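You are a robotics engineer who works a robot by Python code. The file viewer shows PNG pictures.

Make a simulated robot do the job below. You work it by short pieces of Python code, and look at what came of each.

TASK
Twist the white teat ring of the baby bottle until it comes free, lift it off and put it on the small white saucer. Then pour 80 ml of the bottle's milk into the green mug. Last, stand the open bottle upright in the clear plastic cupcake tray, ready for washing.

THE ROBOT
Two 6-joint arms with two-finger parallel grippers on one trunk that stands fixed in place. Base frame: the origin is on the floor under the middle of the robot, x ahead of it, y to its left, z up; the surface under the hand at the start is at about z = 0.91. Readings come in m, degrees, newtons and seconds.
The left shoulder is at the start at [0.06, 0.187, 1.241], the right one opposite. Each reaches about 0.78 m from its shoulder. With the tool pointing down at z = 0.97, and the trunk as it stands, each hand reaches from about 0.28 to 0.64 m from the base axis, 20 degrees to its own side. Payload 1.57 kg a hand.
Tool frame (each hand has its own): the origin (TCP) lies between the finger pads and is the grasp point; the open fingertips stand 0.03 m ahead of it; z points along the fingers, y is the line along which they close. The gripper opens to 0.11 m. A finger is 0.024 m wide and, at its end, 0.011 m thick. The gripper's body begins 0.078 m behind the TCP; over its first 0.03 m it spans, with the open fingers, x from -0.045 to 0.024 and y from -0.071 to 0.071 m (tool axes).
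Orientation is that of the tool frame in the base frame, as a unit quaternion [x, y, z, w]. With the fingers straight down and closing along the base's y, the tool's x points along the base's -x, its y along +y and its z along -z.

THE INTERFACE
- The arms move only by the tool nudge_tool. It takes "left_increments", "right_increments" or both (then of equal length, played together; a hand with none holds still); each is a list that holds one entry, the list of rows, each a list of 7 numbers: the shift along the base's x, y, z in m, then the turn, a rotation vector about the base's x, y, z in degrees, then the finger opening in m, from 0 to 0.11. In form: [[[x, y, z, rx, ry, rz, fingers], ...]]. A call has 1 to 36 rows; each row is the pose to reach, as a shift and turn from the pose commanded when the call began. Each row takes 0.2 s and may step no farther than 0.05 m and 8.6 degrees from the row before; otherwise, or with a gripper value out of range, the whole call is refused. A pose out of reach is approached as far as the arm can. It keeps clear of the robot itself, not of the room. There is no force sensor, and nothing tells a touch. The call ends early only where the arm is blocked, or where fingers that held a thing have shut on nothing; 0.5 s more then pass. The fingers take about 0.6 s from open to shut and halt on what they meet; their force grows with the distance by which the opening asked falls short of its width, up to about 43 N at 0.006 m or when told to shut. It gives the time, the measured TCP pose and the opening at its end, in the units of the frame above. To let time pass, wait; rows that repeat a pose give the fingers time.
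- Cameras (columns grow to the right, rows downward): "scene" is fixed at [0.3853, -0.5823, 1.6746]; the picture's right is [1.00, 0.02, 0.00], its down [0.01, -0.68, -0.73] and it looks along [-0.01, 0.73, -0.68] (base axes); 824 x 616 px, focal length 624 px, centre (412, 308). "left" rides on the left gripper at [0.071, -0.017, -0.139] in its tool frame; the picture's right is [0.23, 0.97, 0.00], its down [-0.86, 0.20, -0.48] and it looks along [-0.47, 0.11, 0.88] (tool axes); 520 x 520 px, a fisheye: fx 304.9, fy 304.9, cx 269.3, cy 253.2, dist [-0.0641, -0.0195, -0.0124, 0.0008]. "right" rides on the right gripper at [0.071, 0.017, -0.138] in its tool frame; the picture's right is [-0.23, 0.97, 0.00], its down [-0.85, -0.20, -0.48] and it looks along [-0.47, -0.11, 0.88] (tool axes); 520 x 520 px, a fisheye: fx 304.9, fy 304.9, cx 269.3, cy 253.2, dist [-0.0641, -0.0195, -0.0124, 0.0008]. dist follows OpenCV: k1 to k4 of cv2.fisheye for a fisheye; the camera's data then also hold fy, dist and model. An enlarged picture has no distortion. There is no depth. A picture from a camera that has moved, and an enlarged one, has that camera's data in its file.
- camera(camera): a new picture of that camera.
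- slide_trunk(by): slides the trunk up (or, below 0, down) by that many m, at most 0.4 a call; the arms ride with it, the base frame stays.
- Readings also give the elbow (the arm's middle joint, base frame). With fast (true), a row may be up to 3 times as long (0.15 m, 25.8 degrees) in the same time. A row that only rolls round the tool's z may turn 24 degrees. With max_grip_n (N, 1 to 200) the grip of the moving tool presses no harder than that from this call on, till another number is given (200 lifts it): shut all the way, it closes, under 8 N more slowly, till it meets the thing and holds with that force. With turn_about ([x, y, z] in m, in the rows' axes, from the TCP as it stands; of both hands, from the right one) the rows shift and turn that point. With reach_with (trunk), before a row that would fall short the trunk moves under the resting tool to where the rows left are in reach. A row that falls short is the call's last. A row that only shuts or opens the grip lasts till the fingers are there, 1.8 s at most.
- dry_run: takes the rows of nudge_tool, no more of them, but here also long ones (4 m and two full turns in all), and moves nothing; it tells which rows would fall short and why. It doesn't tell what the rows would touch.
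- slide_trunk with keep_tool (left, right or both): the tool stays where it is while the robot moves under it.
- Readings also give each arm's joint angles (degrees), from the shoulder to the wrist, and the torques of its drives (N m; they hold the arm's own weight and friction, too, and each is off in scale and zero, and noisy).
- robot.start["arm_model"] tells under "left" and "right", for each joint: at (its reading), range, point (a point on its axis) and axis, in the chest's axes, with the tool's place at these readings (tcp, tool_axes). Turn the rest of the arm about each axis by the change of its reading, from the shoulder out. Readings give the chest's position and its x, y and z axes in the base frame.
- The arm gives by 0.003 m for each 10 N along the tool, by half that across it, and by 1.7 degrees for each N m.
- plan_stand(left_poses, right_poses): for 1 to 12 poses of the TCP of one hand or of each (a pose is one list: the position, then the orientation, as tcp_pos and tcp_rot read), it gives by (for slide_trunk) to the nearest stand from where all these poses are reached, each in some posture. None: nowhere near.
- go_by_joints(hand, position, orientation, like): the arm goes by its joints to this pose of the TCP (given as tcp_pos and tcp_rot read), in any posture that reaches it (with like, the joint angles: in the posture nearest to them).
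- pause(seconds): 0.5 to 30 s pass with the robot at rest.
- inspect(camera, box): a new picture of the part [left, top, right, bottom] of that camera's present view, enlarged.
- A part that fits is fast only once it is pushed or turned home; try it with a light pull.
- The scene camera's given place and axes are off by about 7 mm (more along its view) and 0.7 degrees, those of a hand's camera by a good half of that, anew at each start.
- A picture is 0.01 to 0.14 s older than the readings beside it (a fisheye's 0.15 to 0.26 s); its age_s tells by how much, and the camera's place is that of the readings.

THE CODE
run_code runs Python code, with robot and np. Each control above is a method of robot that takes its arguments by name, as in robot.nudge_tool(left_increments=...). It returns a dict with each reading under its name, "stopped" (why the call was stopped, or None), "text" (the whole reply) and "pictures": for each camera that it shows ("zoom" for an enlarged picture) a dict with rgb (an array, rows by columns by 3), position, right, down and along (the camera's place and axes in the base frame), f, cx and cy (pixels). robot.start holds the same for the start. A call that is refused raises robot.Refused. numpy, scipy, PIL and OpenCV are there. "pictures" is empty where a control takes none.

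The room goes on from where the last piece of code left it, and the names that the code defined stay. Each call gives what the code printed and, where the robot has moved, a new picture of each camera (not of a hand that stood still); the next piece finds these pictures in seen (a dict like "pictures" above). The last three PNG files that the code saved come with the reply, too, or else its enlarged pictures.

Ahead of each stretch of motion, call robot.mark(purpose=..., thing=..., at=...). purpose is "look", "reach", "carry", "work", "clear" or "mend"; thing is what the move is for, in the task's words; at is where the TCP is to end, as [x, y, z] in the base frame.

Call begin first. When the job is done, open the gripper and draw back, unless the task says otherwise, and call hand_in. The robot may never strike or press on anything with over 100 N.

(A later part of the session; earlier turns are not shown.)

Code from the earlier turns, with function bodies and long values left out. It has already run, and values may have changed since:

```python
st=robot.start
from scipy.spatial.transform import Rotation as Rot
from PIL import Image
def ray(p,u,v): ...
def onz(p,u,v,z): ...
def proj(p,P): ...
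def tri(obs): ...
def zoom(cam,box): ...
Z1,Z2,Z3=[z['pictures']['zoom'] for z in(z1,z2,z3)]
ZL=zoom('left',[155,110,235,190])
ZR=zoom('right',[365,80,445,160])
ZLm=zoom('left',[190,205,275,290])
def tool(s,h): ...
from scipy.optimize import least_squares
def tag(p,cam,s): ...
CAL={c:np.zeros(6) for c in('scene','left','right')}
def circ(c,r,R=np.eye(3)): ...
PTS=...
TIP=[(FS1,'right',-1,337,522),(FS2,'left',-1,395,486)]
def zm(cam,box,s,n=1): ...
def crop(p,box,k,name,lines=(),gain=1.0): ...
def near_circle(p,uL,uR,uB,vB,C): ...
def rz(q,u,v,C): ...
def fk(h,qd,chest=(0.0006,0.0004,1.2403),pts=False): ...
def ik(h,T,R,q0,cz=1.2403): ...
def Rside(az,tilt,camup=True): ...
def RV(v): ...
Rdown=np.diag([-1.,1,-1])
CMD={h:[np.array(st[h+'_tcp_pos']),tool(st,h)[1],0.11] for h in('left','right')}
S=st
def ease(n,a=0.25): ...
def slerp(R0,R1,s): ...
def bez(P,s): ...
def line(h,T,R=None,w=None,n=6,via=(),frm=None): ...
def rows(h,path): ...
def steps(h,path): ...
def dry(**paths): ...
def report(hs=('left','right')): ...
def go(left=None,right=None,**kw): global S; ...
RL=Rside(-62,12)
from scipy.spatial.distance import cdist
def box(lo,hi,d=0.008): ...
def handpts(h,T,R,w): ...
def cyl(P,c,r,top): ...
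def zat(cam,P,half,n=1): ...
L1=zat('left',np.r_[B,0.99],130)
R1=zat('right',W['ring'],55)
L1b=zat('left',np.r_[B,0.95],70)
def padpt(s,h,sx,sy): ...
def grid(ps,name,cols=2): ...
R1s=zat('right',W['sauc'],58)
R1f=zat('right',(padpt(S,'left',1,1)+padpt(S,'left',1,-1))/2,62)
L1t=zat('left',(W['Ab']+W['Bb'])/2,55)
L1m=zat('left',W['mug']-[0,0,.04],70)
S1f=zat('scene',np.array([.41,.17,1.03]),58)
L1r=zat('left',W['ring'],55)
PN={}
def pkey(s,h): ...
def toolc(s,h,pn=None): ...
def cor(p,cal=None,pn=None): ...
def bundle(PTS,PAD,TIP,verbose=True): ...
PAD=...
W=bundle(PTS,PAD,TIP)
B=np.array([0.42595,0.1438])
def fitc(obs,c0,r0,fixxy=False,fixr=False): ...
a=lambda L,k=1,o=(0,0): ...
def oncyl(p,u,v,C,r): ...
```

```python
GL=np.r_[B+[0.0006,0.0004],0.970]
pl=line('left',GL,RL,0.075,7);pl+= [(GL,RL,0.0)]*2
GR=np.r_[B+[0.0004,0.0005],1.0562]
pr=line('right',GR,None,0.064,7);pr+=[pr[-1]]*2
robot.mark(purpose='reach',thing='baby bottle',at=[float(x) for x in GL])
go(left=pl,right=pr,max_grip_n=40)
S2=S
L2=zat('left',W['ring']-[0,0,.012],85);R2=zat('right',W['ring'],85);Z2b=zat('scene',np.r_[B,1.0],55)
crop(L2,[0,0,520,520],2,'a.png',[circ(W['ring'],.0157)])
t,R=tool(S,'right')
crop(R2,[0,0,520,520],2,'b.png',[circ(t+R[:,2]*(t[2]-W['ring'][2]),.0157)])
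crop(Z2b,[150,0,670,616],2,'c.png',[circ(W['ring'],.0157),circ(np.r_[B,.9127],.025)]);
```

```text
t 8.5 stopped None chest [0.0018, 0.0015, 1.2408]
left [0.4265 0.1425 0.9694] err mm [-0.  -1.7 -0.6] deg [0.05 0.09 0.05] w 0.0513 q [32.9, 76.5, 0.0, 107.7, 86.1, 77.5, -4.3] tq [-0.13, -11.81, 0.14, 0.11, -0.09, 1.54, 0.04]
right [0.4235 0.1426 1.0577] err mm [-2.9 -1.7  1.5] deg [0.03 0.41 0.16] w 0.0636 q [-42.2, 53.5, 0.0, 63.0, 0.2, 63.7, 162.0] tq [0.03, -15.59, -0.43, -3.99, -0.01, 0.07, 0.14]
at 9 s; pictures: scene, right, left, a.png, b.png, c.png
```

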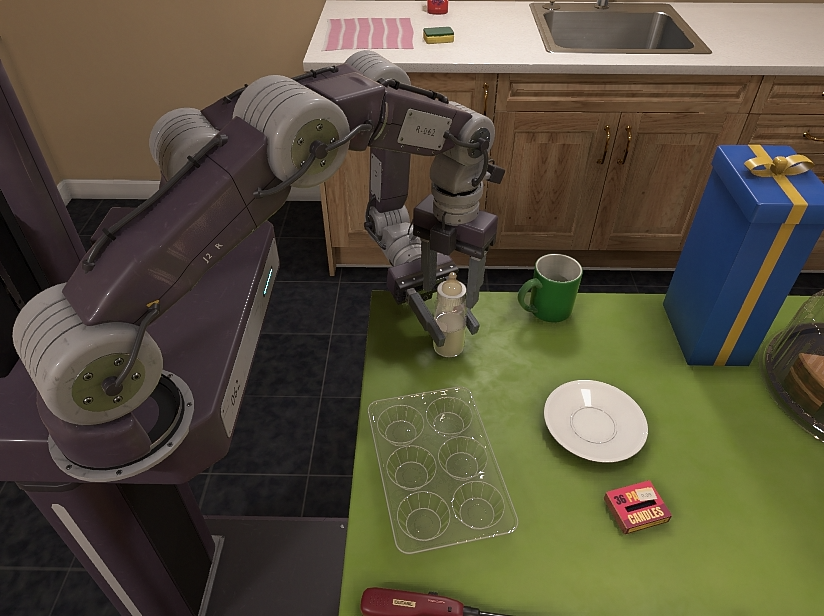

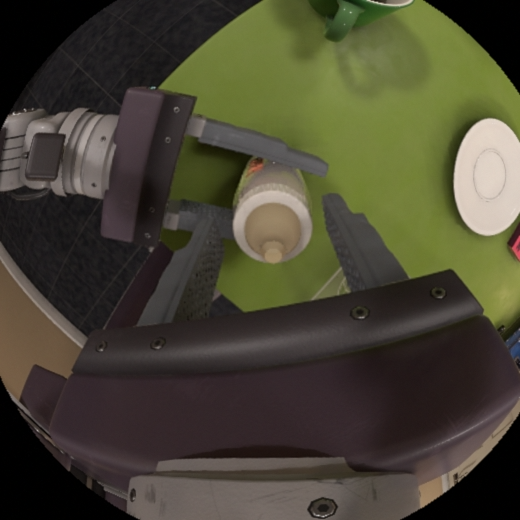

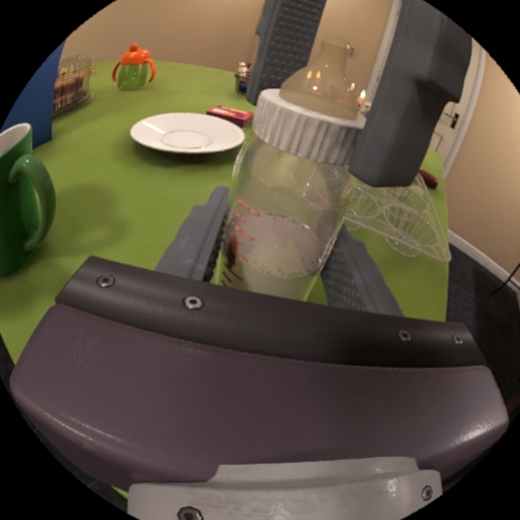

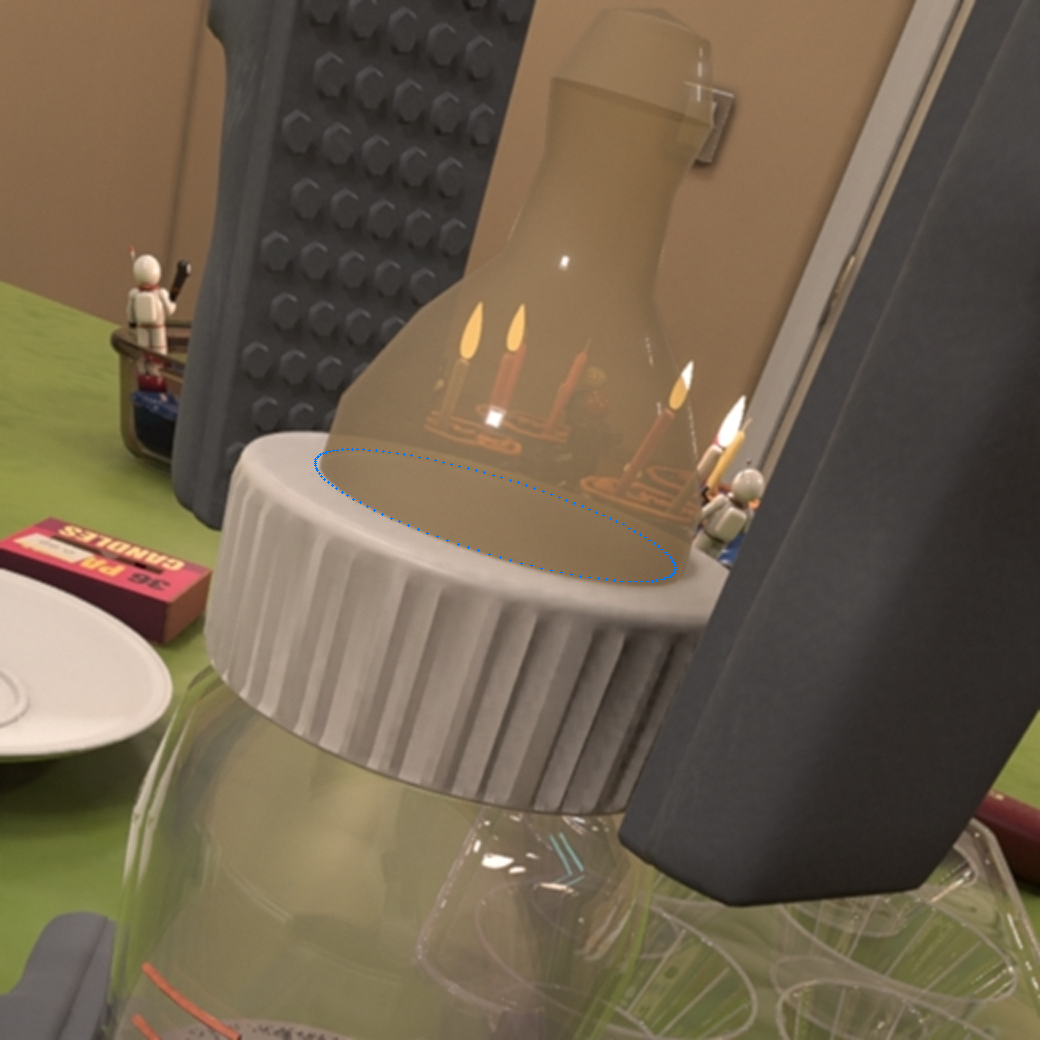

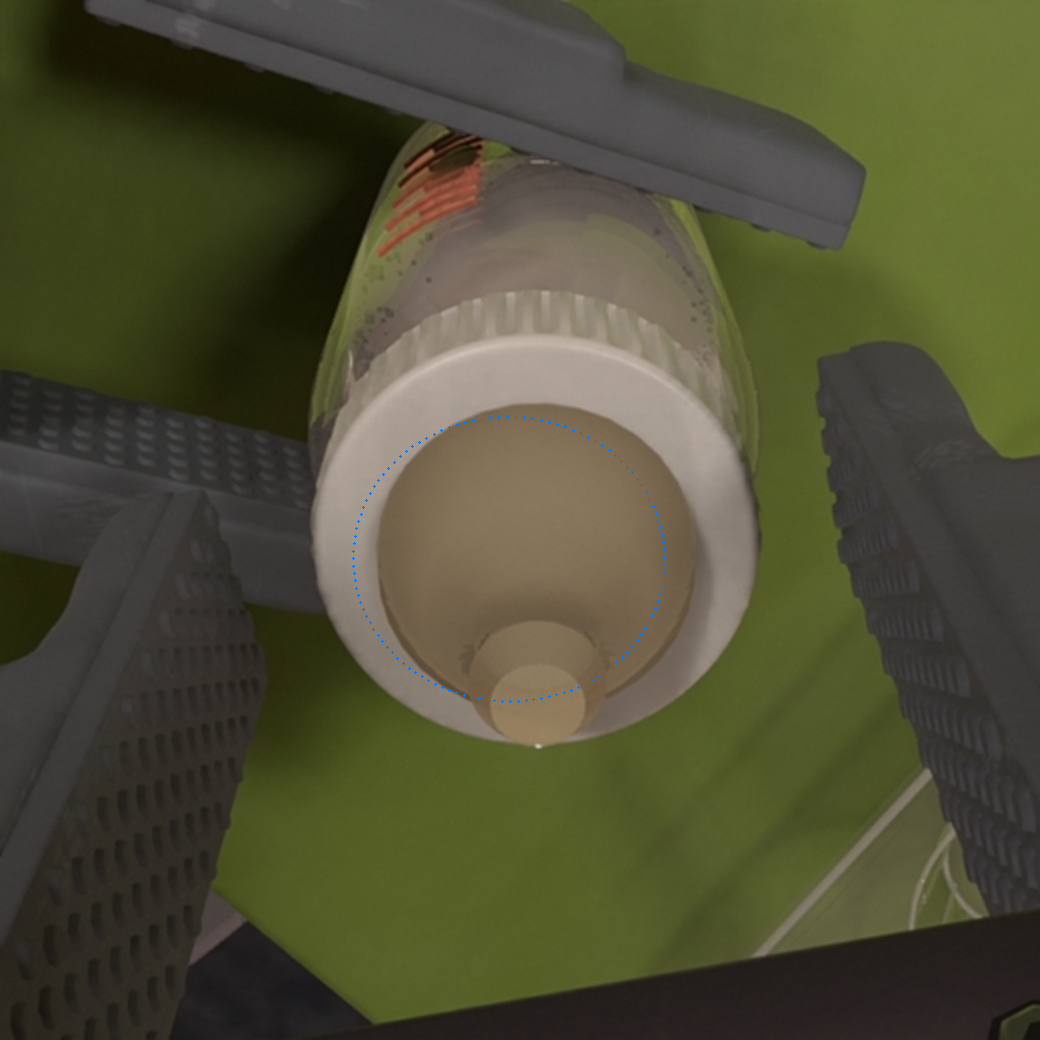

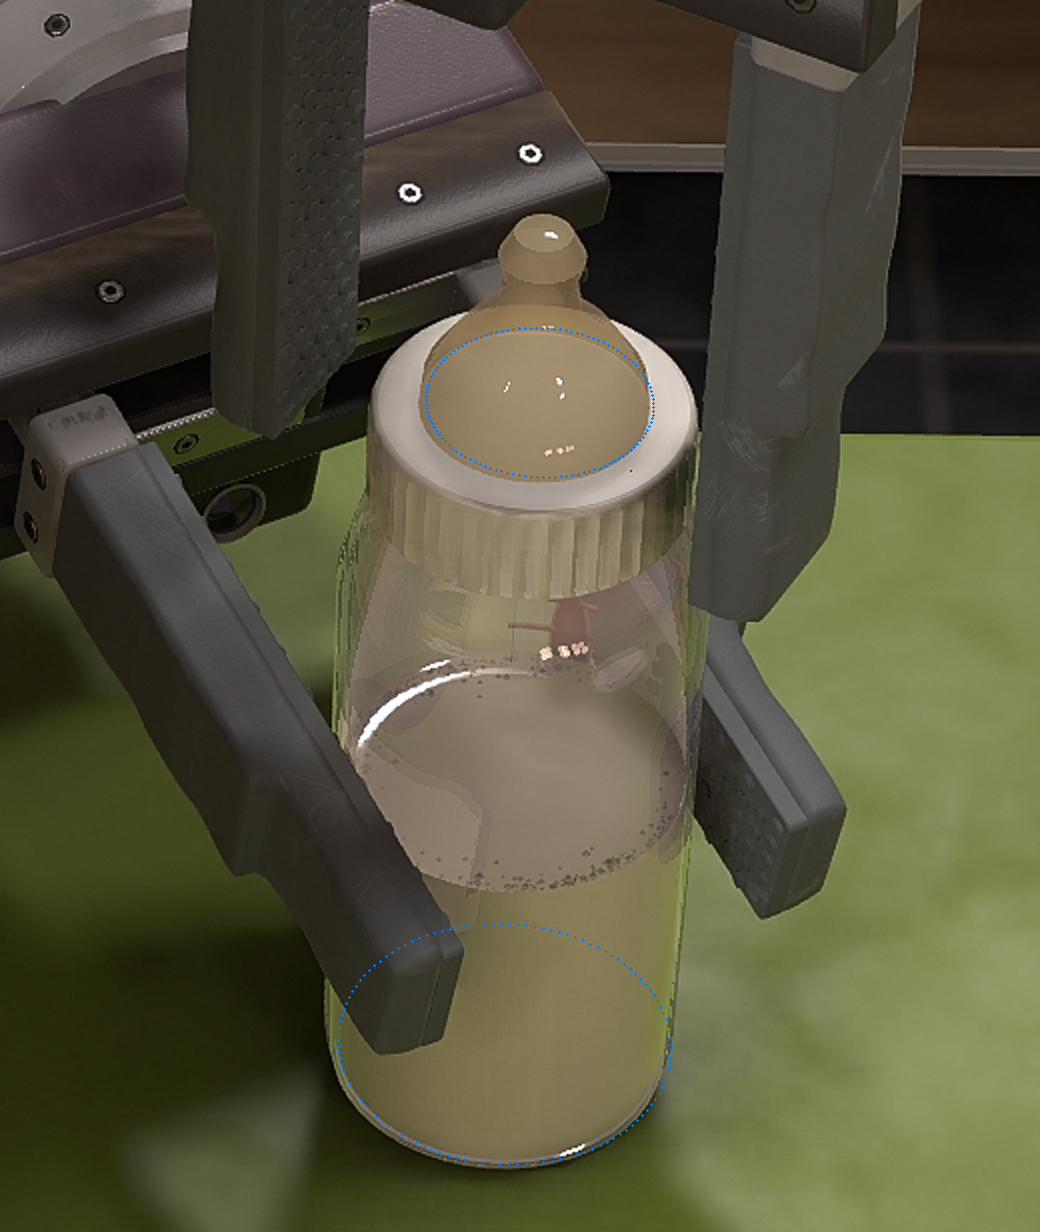

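```python
t,R=tool(S,'right')
Pc=onz(cor(R2),537/2,549/2,W['ring'][2]);off=Pc-(t+R[:,2]*(t[2]-Pc[2]));print(off)
T=CMD['right'][0]+np.r_[off[:2],-0.001];Rr0=RV([0,-0.35,0])@CMD['right'][1]
robot.mark(purpose='reach',thing='white teat ring',at=[float(x) for x in T])
go(right=[(T,Rr0,0.056),(T,Rr0,0.0)],max_grip_n=40)
def twist(deg,rise,n):
    T0,R0,w=CMD['right']
    return [(T0+[0,0,rise*s],RV([0,0,deg*s])@R0,w) for s in ease(n,0.2)]
robot.mark(purpose='work',thing='white teat ring',at=[float(x) for x in T+[0,0,.0015]])
try: go(right=twist(180,0.0016,14))
except robot.Refused as e:
    print('refused',e);go(right=twist(180,0.0016,27))
def look_ring():
    global L3,R3,Z3b
    L3=zat('left',W['ring']-[0,0,.012],85);R3=zat('right',W['ring'],85);Z3b=zat('scene',np.r_[B,1.0],55)
    crop(L3,[0,0,520,520],2,'a.png',[circ(W['ring'],.0157)])
    t,R=tool(S,'right')
    crop(R3,[0,0,520,520],2,'b.png',[circ(t+R[:,2]*0.0155,.0157)])
    crop(Z3b,[150,0,670,616],2,'c.png',[circ(W['ring'],.0157),circ(np.r_[B,.9127],.025)]);
look_ring()
```

```text
[ 0.0033 -0.0006 -0.    ]
t 9.5 stopped None chest [0.0015, 0.0014, 1.2408]
left [0.427  0.1424 0.9694] err mm [ 0.5 -1.8 -0.6] deg [0.05 0.09 0.05] w 0.0513 q [32.8, 76.5, 0.0, 107.5, 86.2, 77.6, -4.2] tq [0.06, -12.19, -0.32, 0.96, -0.53, 1.45, -0.09]
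right [0.4243 0.1422 1.0577] err mm [-5.4 -1.5  2.5] deg [-0.21  0.49  0.1 ] w 0.0436 q [-42.0, 53.7, 0.0, 62.5, 0.1, 63.9, 161.9] tq [0.82, -14.71, -0.41, -3.92, -0.59, -0.6, 0.15]
t 12.6 stopped None chest [0.0011, 0.0015, 1.2409]
left [0.4272 0.1402 0.9697] err mm [ 0.7 -4.  -0.3] deg [0.4  0.36 0.02] w 0.0513 q [32.6, 76.2, 0.0, 108.0, 86.5, 77.1, -4.3] tq [1.12, -12.31, -0.31, 0.48, -0.49, 1.14, 0.04]
right [0.4258 0.1433 1.0594] err mm [-3.9 -0.4  2.6] deg [ 0.51 -0.32 -0.26] w 0.0436 q [-41.8, 53.4, 0.0, 62.6, 0.5, 63.5, -18.2] tq [2.29, -12.57, -0.38, -3.01, -0.93, 0.56, 0.05]
at 13 s; pictures: scene, right, a.png, b.png, c.png
```

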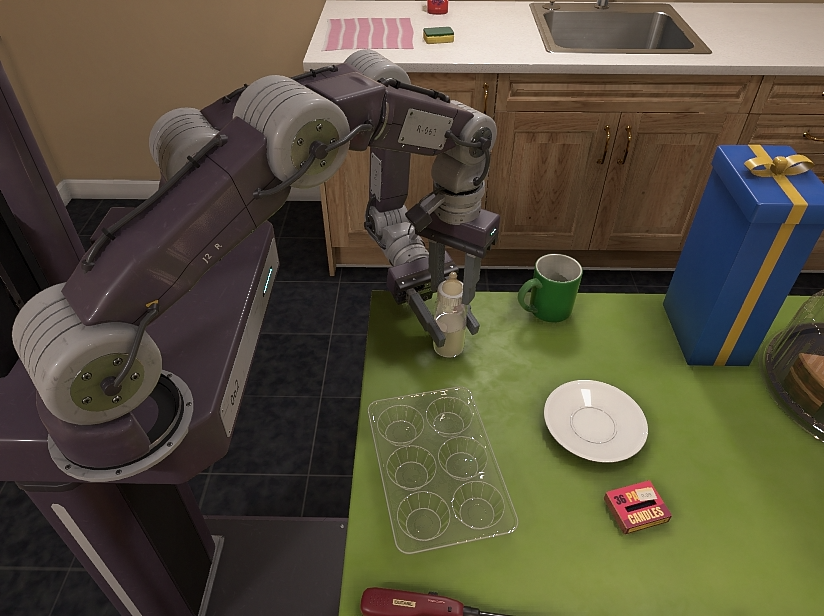

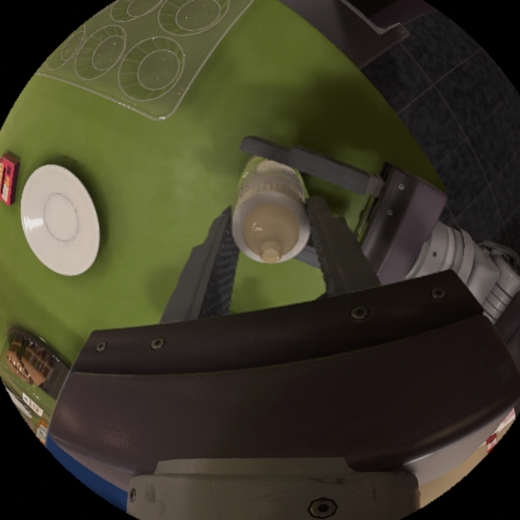

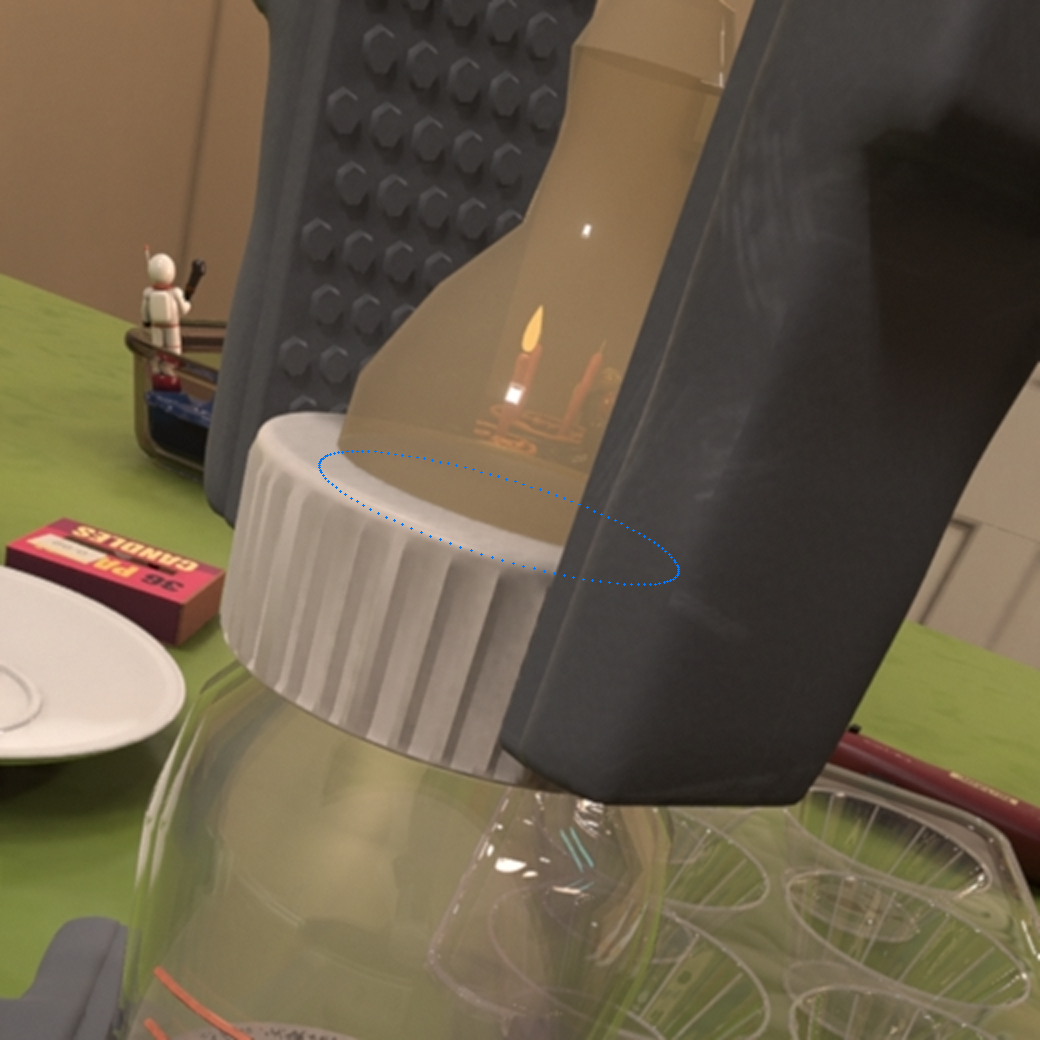

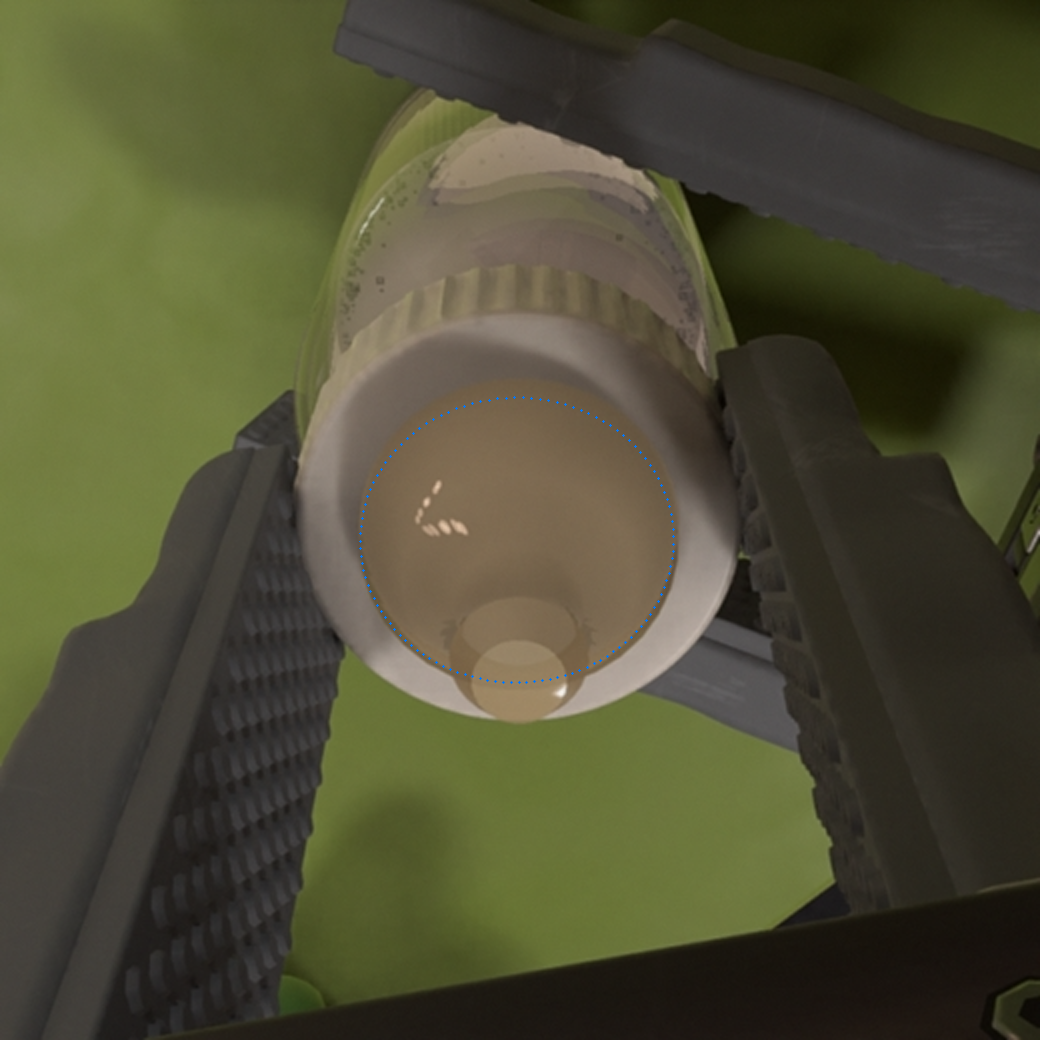

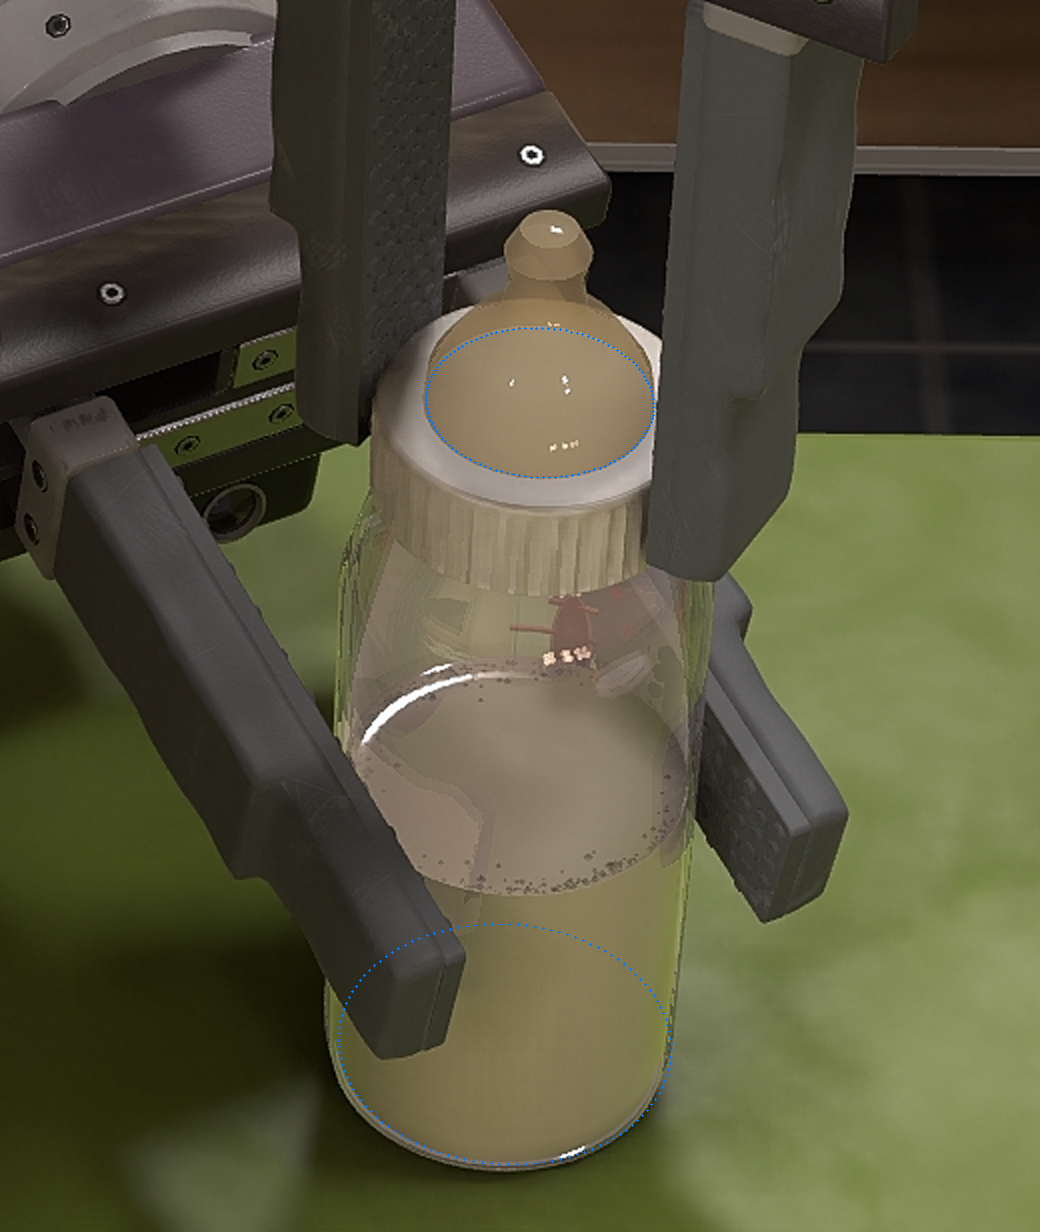

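```python
L3a=L3
T0,R0,w=CMD['right']
p=[(T0+np.array([-.002,.001,0])*min(1,3*s)+[0,0,.0035*s+.003*s**4],RV([0,0,145*s])@R0,w) for s in ease(12,0.2)]
robot.mark(purpose='work',thing='white teat ring',at=[float(x) for x in p[-1][0]])
try: go(right=p)
except robot.Refused as e:
    print('refused',e)
    go(right=[(T0+np.array([-.002,.001,0])*min(1,3*s)+[0,0,.0035*s+.003*s**4],RV([0,0,145*s])@R0,w) for s in ease(22,0.2)])
look_ring()
```

```text
t 15.4 stopped None chest [0.0026, 0.0022, 1.2405]
left [0.4258 0.1419 0.9709] err mm [-0.7 -2.3  0.9] deg [0.07 0.27 0.14] w 0.0513 q [32.7, 76.3, 0.0, 107.9, 86.3, 77.5, -4.2] tq [0.49, -11.77, 0.04, 0.71, -0.22, 0.39, -0.1]
right [0.4238 0.1427 1.063 ] err mm [-3.9 -2.  -0.3] deg [ 0.38  0.56 -0.29] w 0.0436 q [-42.0, 53.0, 0.0, 62.8, 0.4, 64.2, -162.9] tq [1.59, -18.57, -0.4, -5.14, -0.93, -0.25, 0.07]
at 15 s; pictures: scene, right, a.png, b.png, c.png
```

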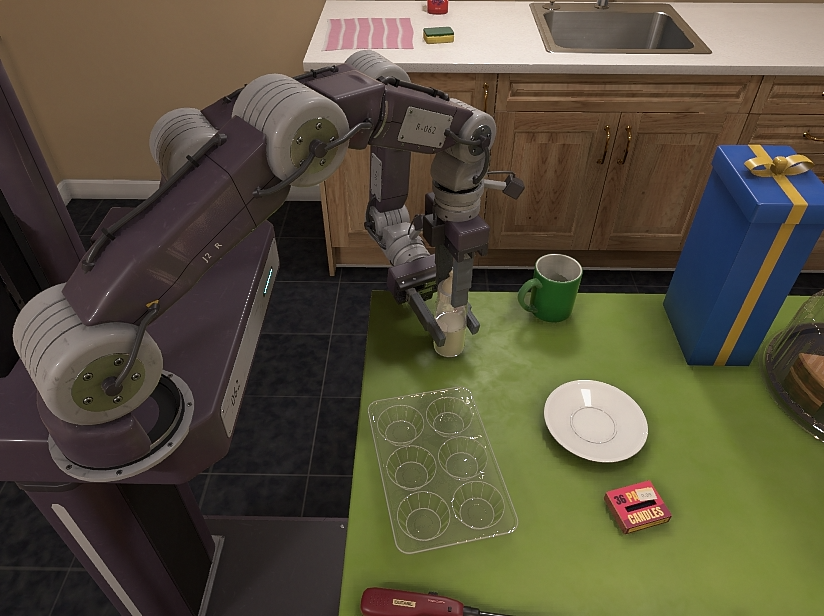

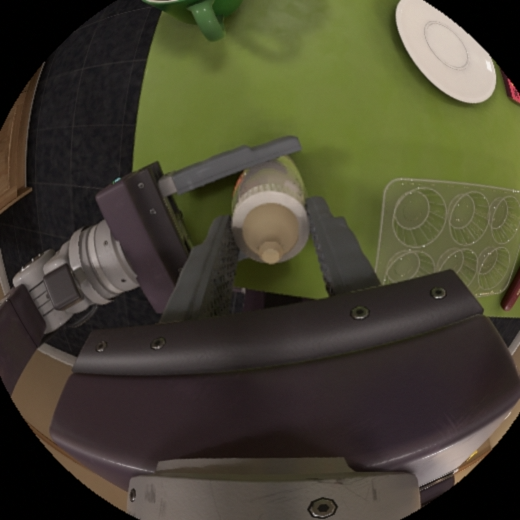

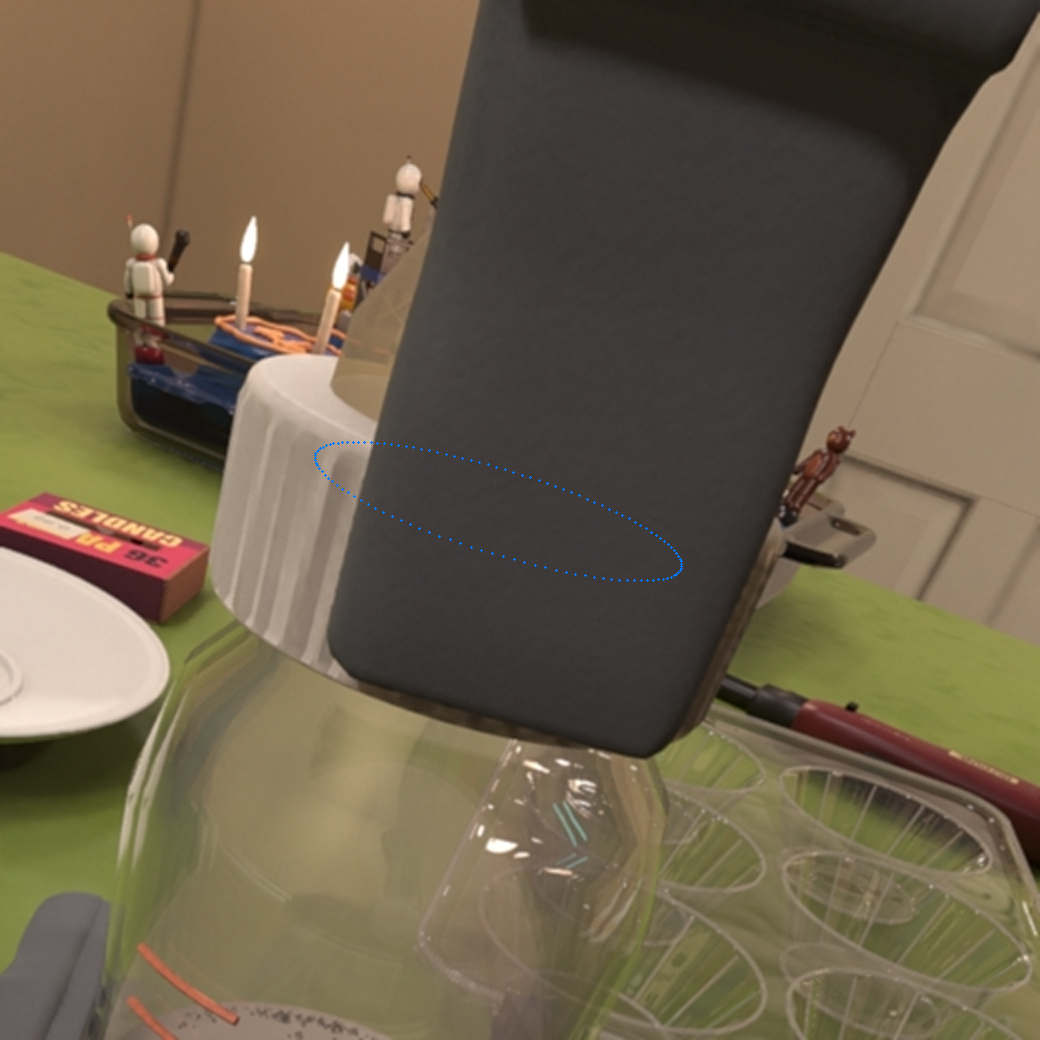

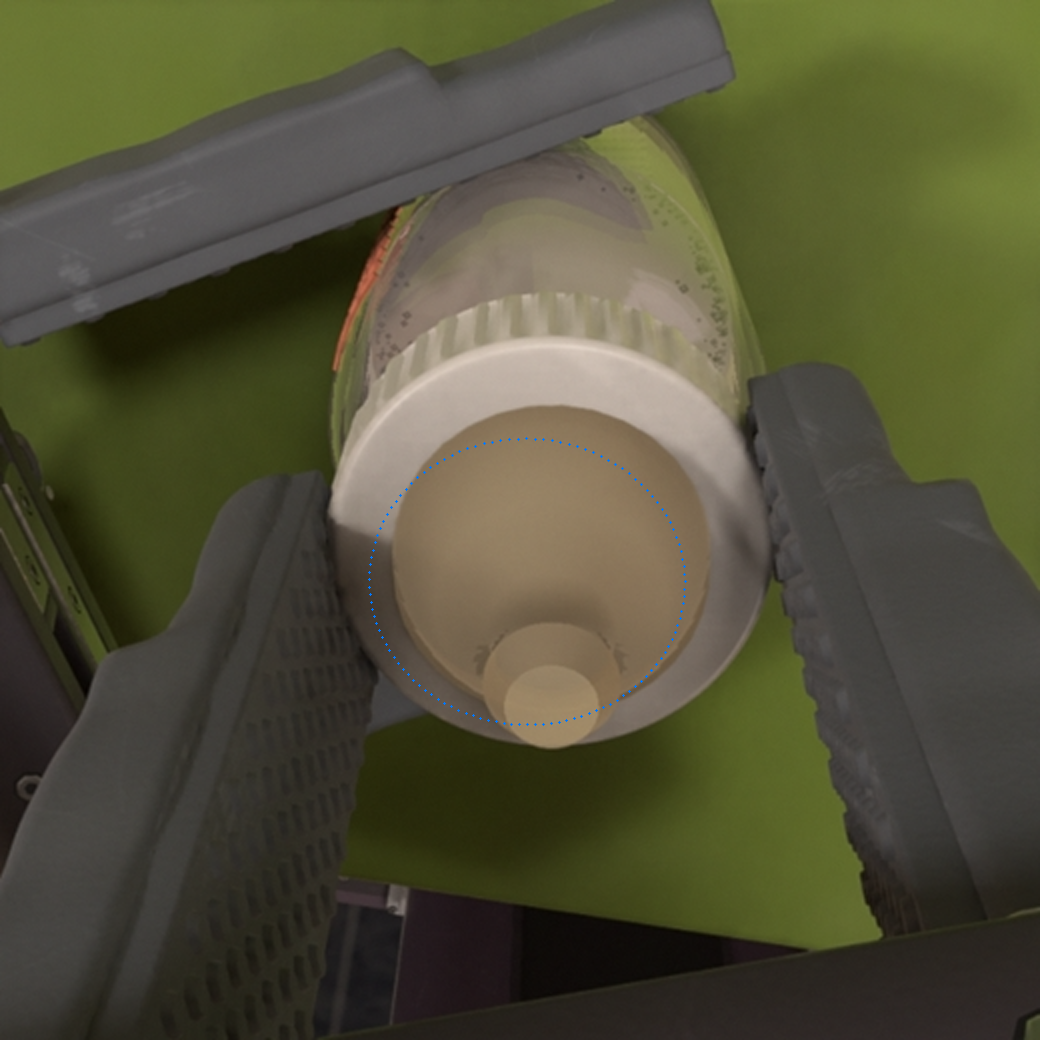

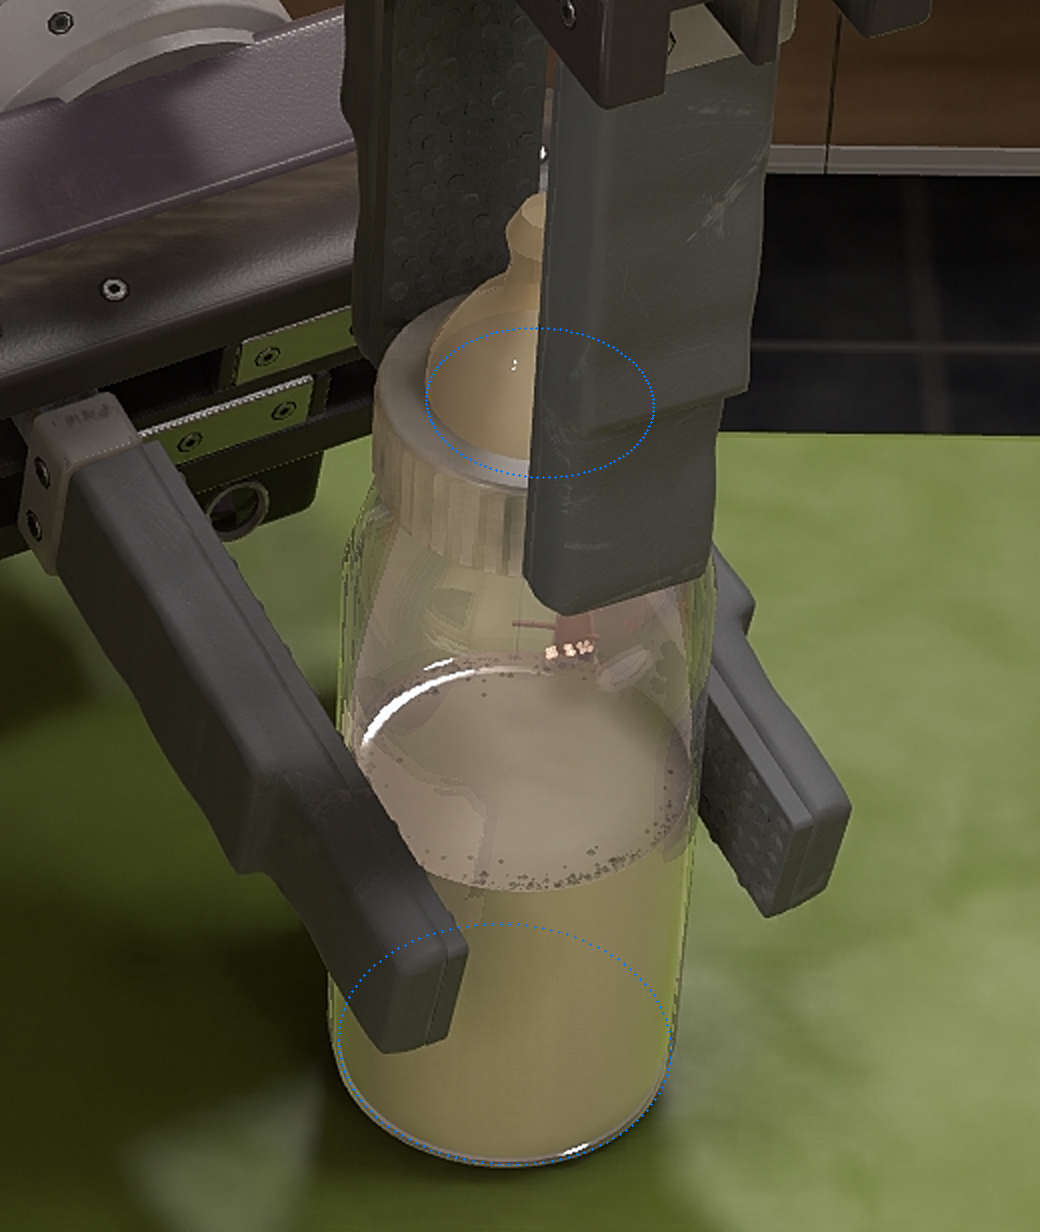

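```python
def rebase(p,h,s_to):
    q=dict(p);t0,R0=tool(p['s'],h);t1,R1=tool(s_to,h);Rr=R1@R0.T
    q['position']=t1+Rr@(np.array(p['position'])-t0)
    for k in('right','down','along'):q[k]=Rr@np.array(p[k])
    q['Rm']=Rr@p['Rm'];q['s']={k:v for k,v in s_to.items() if k!='pictures'};return q
for p,bot,mk,top in[(L2,[(230,691),(300,737),(400,781)],(146,968),(320,465)),(L3a,[(245,667),(320,718),(420,759)],(159,972),(337,444)),(L3,[(235,618),(300,662),(345,685)],(143,948),(330,385))]:
    q=rebase(p,'left',S2)
    print([oncyl(q,u/2,v/2,B,.0228)[2].round(4) for u,v in bot],oncyl(q,mk[0]/2,mk[1]/2,B,.0268),rz(cor(q),top[0]/2,top[1]/2,B))
for i in range(3):
    r=robot.camera(camera='scene');print({k:v for k,v in r.items() if 'torq' in k or k=='time'})
```

```text
[np.float64(1.0255), np.float64(1.0254), np.float64(1.0252)] [0.4369 0.1682 0.9999] (-0.0151, 1.0406)
[np.float64(1.0265), np.float64(1.0261), np.float64(1.0259)] [0.4365 0.1684 0.998 ] (-0.0148, 1.0416)
[np.float64(1.0288), np.float64(1.029), np.float64(1.0289)] [0.4387 0.1673 0.9995] (-0.0163, 1.0443)
{}
{}
{}
at 15 s; pictures: none, as the robot has not moved
```

```python
for p,mk,top in[(L2,(146,968),(320,465)),(L3a,(159,972),(337,444)),(L3,(143,948),(330,385))]:
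    d1=ray(p,mk[0]/2,mk[1]/2)[1];d2=ray(p,top[0]/2,top[1]/2)[1]
    t,R=tool(p['s'],'left')
    print(p['f'],p['cx'],p['cy'],np.arccos(d1@d2)*125,R.T@(p['position']-t),R.T@p['along'])
MOUNT={}
for h in('left','right'):
    p=st['pictures'][h];t,R=tool(st,h);MOUNT[h]=(R.T@(p['position']-t),R.T@np.stack([p[k] for k in('right','down','along')],1));print(MOUNT[h])
    r=robot.camera(camera=h);p=r['pictures'][h];t,R=tool(S,h);print(r['text'],R.T@(p['position']-t),R.T@np.stack([p[k] for k in('right','down','along')],1))
for p in(R1,R2,R3,L1,L2):
    t,R=tool(p['s'],p['cam']);print(p['cam'],R.T@(p['position']-t))
print(S['pictures'].keys())
```

```text
619.6 139.0 596.2 46.963499068165035 [ 0.0711 -0.016  -0.1381] [-0.467   0.1088  0.8776]
619.2 144.9 598.5 48.81286917620731 [ 0.0699 -0.0156 -0.1411] [-0.4655  0.1081  0.8785]
633.5 138.1 589.5 50.45819773874974 [ 0.0712 -0.0172 -0.1375] [-0.4669  0.1084  0.8776]
(array([ 0.07  , -0.0165, -0.1386]), array([[ 0.2257, -0.8561, -0.4651],
       [ 0.9742,  0.1973,  0.1095],
       [-0.0019, -0.4778,  0.8785]]))
taken [ 0.0712 -0.0172 -0.1375] [[ 0.2252 -0.8552 -0.4669]
 [ 0.9743  0.1974  0.1084]
 [-0.0005 -0.4793  0.8776]]
(array([ 0.0724,  0.0158, -0.1389]), array([[-0.2313, -0.8532, -0.4676],
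       [ 0.9729, -0.2022, -0.1124],
       [ 0.0014, -0.4808,  0.8768]]))
taken [ 0.0715  0.0181 -0.1376] [[-0.2286 -0.8543 -0.4669]
 [ 0.9735 -0.2003 -0.11  ]
 [ 0.0005 -0.4796  0.8775]]
right [ 0.0706  0.0149 -0.1405]
right [ 0.0705  0.0166 -0.1395]
right [ 0.0715  0.0181 -0.1376]
left [ 0.0716 -0.0185 -0.1379]
left [ 0.0711 -0.016  -0.1381]
dict_keys([])
at 15 s; pictures: none, as the robot has not moved
```

```python
def zat(cam,P,half,n=1):
    f=robot.camera(camera=cam)['pictures'][cam]
    def fix(p):
        if cam!='scene':
            t,R=tool(S,cam);A=np.stack([f0[k] for k in('right','down','along')],1);Rr=R@MOUNT[cam][1]@A.T
            p['campos_raw']=np.array(p['position']);p['position']=t+R@MOUNT[cam][0]
            for k in('right','down','along'):p[k]=Rr@np.array(p[k])
        return tag(p,cam,S)
    f0=dict(f);f=fix(f);u,v=proj(cor(f),P)[0];H,Wd=f['rgb'].shape[:2]
    u=np.clip(u,half,Wd-half);v=np.clip(v,half,H-half)
    return fix(zm(cam,[int(round(x)) for x in(u-half,v-half,u+half,v+half)],S,n))
def Rlean(phi,lam): return RV([0,0,phi-180])@RV([0,-lam,0])@Rdown
print(Rlean(0,21))
LAM=21;PT=np.array([0.0045,0,0.03])
OFFR=np.array([0.002,0.0012,-0.0006])   # commanded minus true, right hand
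zb=1.0248+0.0036
Q=np.r_[B,zb+0.005]+OFFR
def pose_lean(phi,lam,Q,w): R=Rlean(phi,lam);return (Q-R@PT,R,w)
A=handpts('left',*tool(S,'left'),0.052)
q=[-42,50,0,70,0,60,80]
for phi in(130,140,150,160,180,220,270,300,315):
    ps=pose_lean(phi,LAM,Q,0.062);q,e=ik('right',ps[0],ps[1],q)
    Hp=handpts('right',*ps)
    print(phi,round(cdist(A[A[:,2]>1.03],Hp).min(),3),q.round(0),round(e,3))
T0,R0,_=CMD['right'];PH0=145
back=[(T0+[-0.0005,0,-0.001],R0,0.064)]
T1=np.r_[B,zb+0.004+0.03]+OFFR
for s in ease(12,0.2):back.append((back[0][0]+(T1-back[0][0])*s,RV([0,0,-200*s])@R0,0.064))
Rb=back[-1][1];Te,Re,_=pose_lean(PH0,LAM,Q,0);Q1=T1+Rb@PT
for s in ease(8):
    R=slerp(Rb,Re,s);back.append((Q1+(Q-Q1)*s-R@PT,R,0.064))
dry(right=back+[pose_lean(ph,LAM,Q,0.064) for ph in np.linspace(PH0,325,13)[1:]])
```

```text
[[ 0.9336  0.     -0.3584]
 [ 0.     -1.     -0.    ]
 [-0.3584  0.     -0.9336]]
130 0.039 [-53.  60.   0.  53. -21.  73. 110.] 0.0
140 0.037 [-53.  55.   0.  62. -23.  66. 103.] 0.0
150 0.032 [-53.  52.   0.  70. -25.  58.  96.] 0.0
160 0.031 [-52.  48.   0.  77. -26.  51.  88.] 0.0
180 0.033 [-50.  43.   0.  88. -26.  39.  69.] 0.0
220 0.054 [-43.  38.   0.  97.  -2.  24.   4.] 0.0
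270 0.083 [-33.  44.   0.  85.  27.  42. -76.] 0.0
300 0.096 [ -31.   54.    0.   65.   24.   63. -100.] 0.0
315 0.086 [ -31.   60.    0.   52.   21.   74. -111.] 0.0
right 33 (np.float64(0.0017), np.float64(20.83))
right hand would fall short: row 11, 12, 13, 14, 15, 16, 17, 18, 19, 20, 21, 22, 23, 24, 25, 26 (row 11: joint 6 at its end (1 is at the shoulder); short by 0.002 m and 166.0 degrees; another posture of the arm reaches the last pose; with reach_with the robot looks for a place from which the rows are in reach)
at 15 s; pictures: scene
```

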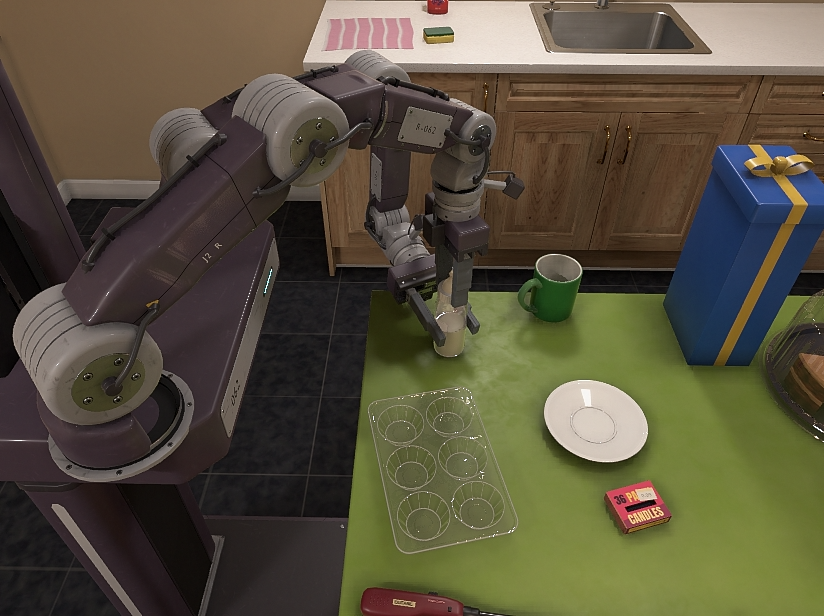

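```python
def rows(h,path):
    T0,R0,_=CMD[h];out=[];prev=np.zeros(3)
    for T,R,w in path:
        v=np.degrees(Rot.from_matrix(R@R0.T).as_rotvec());n=np.linalg.norm(v)
        if n>1e-6:
            v2=v*(n-360)/n
            if np.linalg.norm(v2-prev)<np.linalg.norm(v-prev):v=v2
        prev=v;out.append([float(x) for x in np.r_[T-T0,v,np.clip(w,0,.11)]])
    return [out]
PH0=140
T0,R0,_=CMD['right']
back=[(T0+[-0.0005,0,-0.001],R0,0.064)]
for s in ease(11,0.2):back.append((back[0][0]+(T1-back[0][0])*s,RV([0,0,-185*s])@R0,0.064))
Rb=back[-1][1];Te,Re,_=pose_lean(PH0,LAM,Q,0);Q1=T1+Rb@PT
for s in np.r_[np.arange(1,8)*0.125,0.96,1]:
    R=slerp(Rb,Re,s);back.append((Q1+(Q-Q1)*s-R@PT,R,0.064))
print([round(cdist(A[A[:,2]>1.03],handpts('right',*ps)).min(),3) for ps in back])
dry(right=back+[pose_lean(ph,LAM,Q,0.064) for ph in np.linspace(PH0,335,14)[1:]])
```

```text
[np.float64(0.049), np.float64(0.048), np.float64(0.047), np.float64(0.046), np.float64(0.053), np.float64(0.068), np.float64(0.066), np.float64(0.054), np.float64(0.047), np.float64(0.049), np.float64(0.05), np.float64(0.049), np.float64(0.047), np.float64(0.043), np.float64(0.04), np.float64(0.038), np.float64(0.036), np.float64(0.035), np.float64(0.035), np.float64(0.036), np.float64(0.037)]
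right 34 (np.float64(0.0017), np.float64(21.02))
every row is in reach
at 15 s; pictures: scene
```

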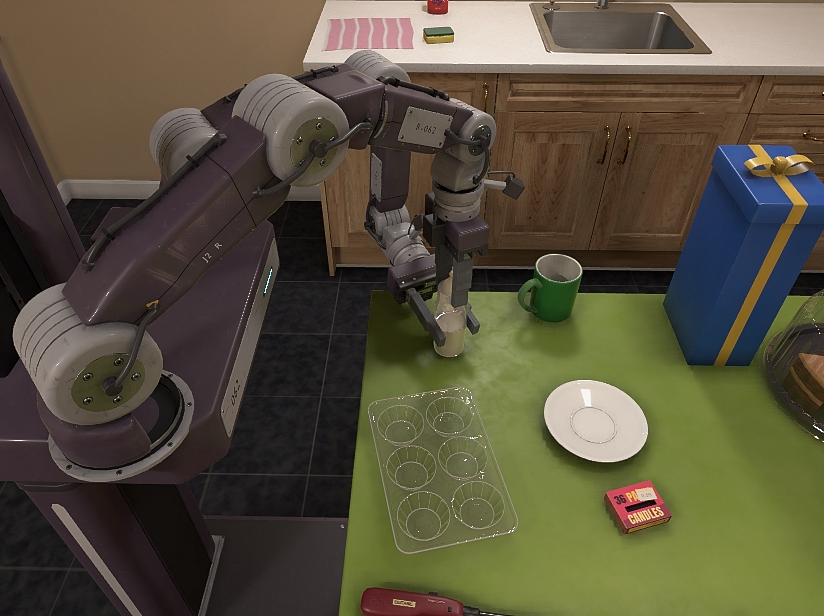

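```python
robot.mark(purpose='reach',thing='white teat ring',at=[float(x) for x in back[-1][0]])
go(right=back)
def look_ring(dz):
    global L3,R3,Z3b
    C=np.r_[B,1.0408+dz]
    L3=zat('left',C-[0,0,.012],85);R3=zat('right',C,85);Z3b=zat('scene',np.r_[B,1.0],55)
    t,R=tool(S,'right');Pq=t+R@PT;print('grip point',Pq)
    crop(L3,[0,0,520,520],2,'a.png',[circ(C,.0157)])
    crop(R3,[0,0,520,520],2,'b.png',[circ(Pq+[0,0,.011],.0157),circ(Pq+[0,0,.0375],.006)])
    crop(Z3b,[150,0,670,616],2,'c.png',[circ(C,.0157),circ(np.r_[B,.9127],.025),[padpt(S,'right',a,b) for a in(1,-1) for b in(1,-1)]]);
look_ring(.0036)
```

```text
t 19.9 stopped None chest [0.0022, 0.0024, 1.2405]
left [0.4246 0.1424 0.9696] err mm [-2.  -1.8 -0.4] deg [0.05 0.09 0.05] w 0.0513 q [32.8, 76.5, 0.0, 107.6, 86.1, 77.6, -4.3] tq [0.07, -13.05, 0.0, 0.31, -0.1, 1.34, 0.0]
right [0.4208 0.1461 1.0642] err mm [-2.1 -3.1  1.8] deg [-0.28  0.13 -0.02] w 0.0638 q [-53.1, 53.8, 0.0, 64.7, -23.5, 64.7, 103.7] tq [0.28, -15.12, -0.44, -4.15, -0.38, 0.25, 0.1]
grip point [0.4257 0.1417 1.0346]
at 20 s; pictures: scene, right, a.png, b.png, c.png
```

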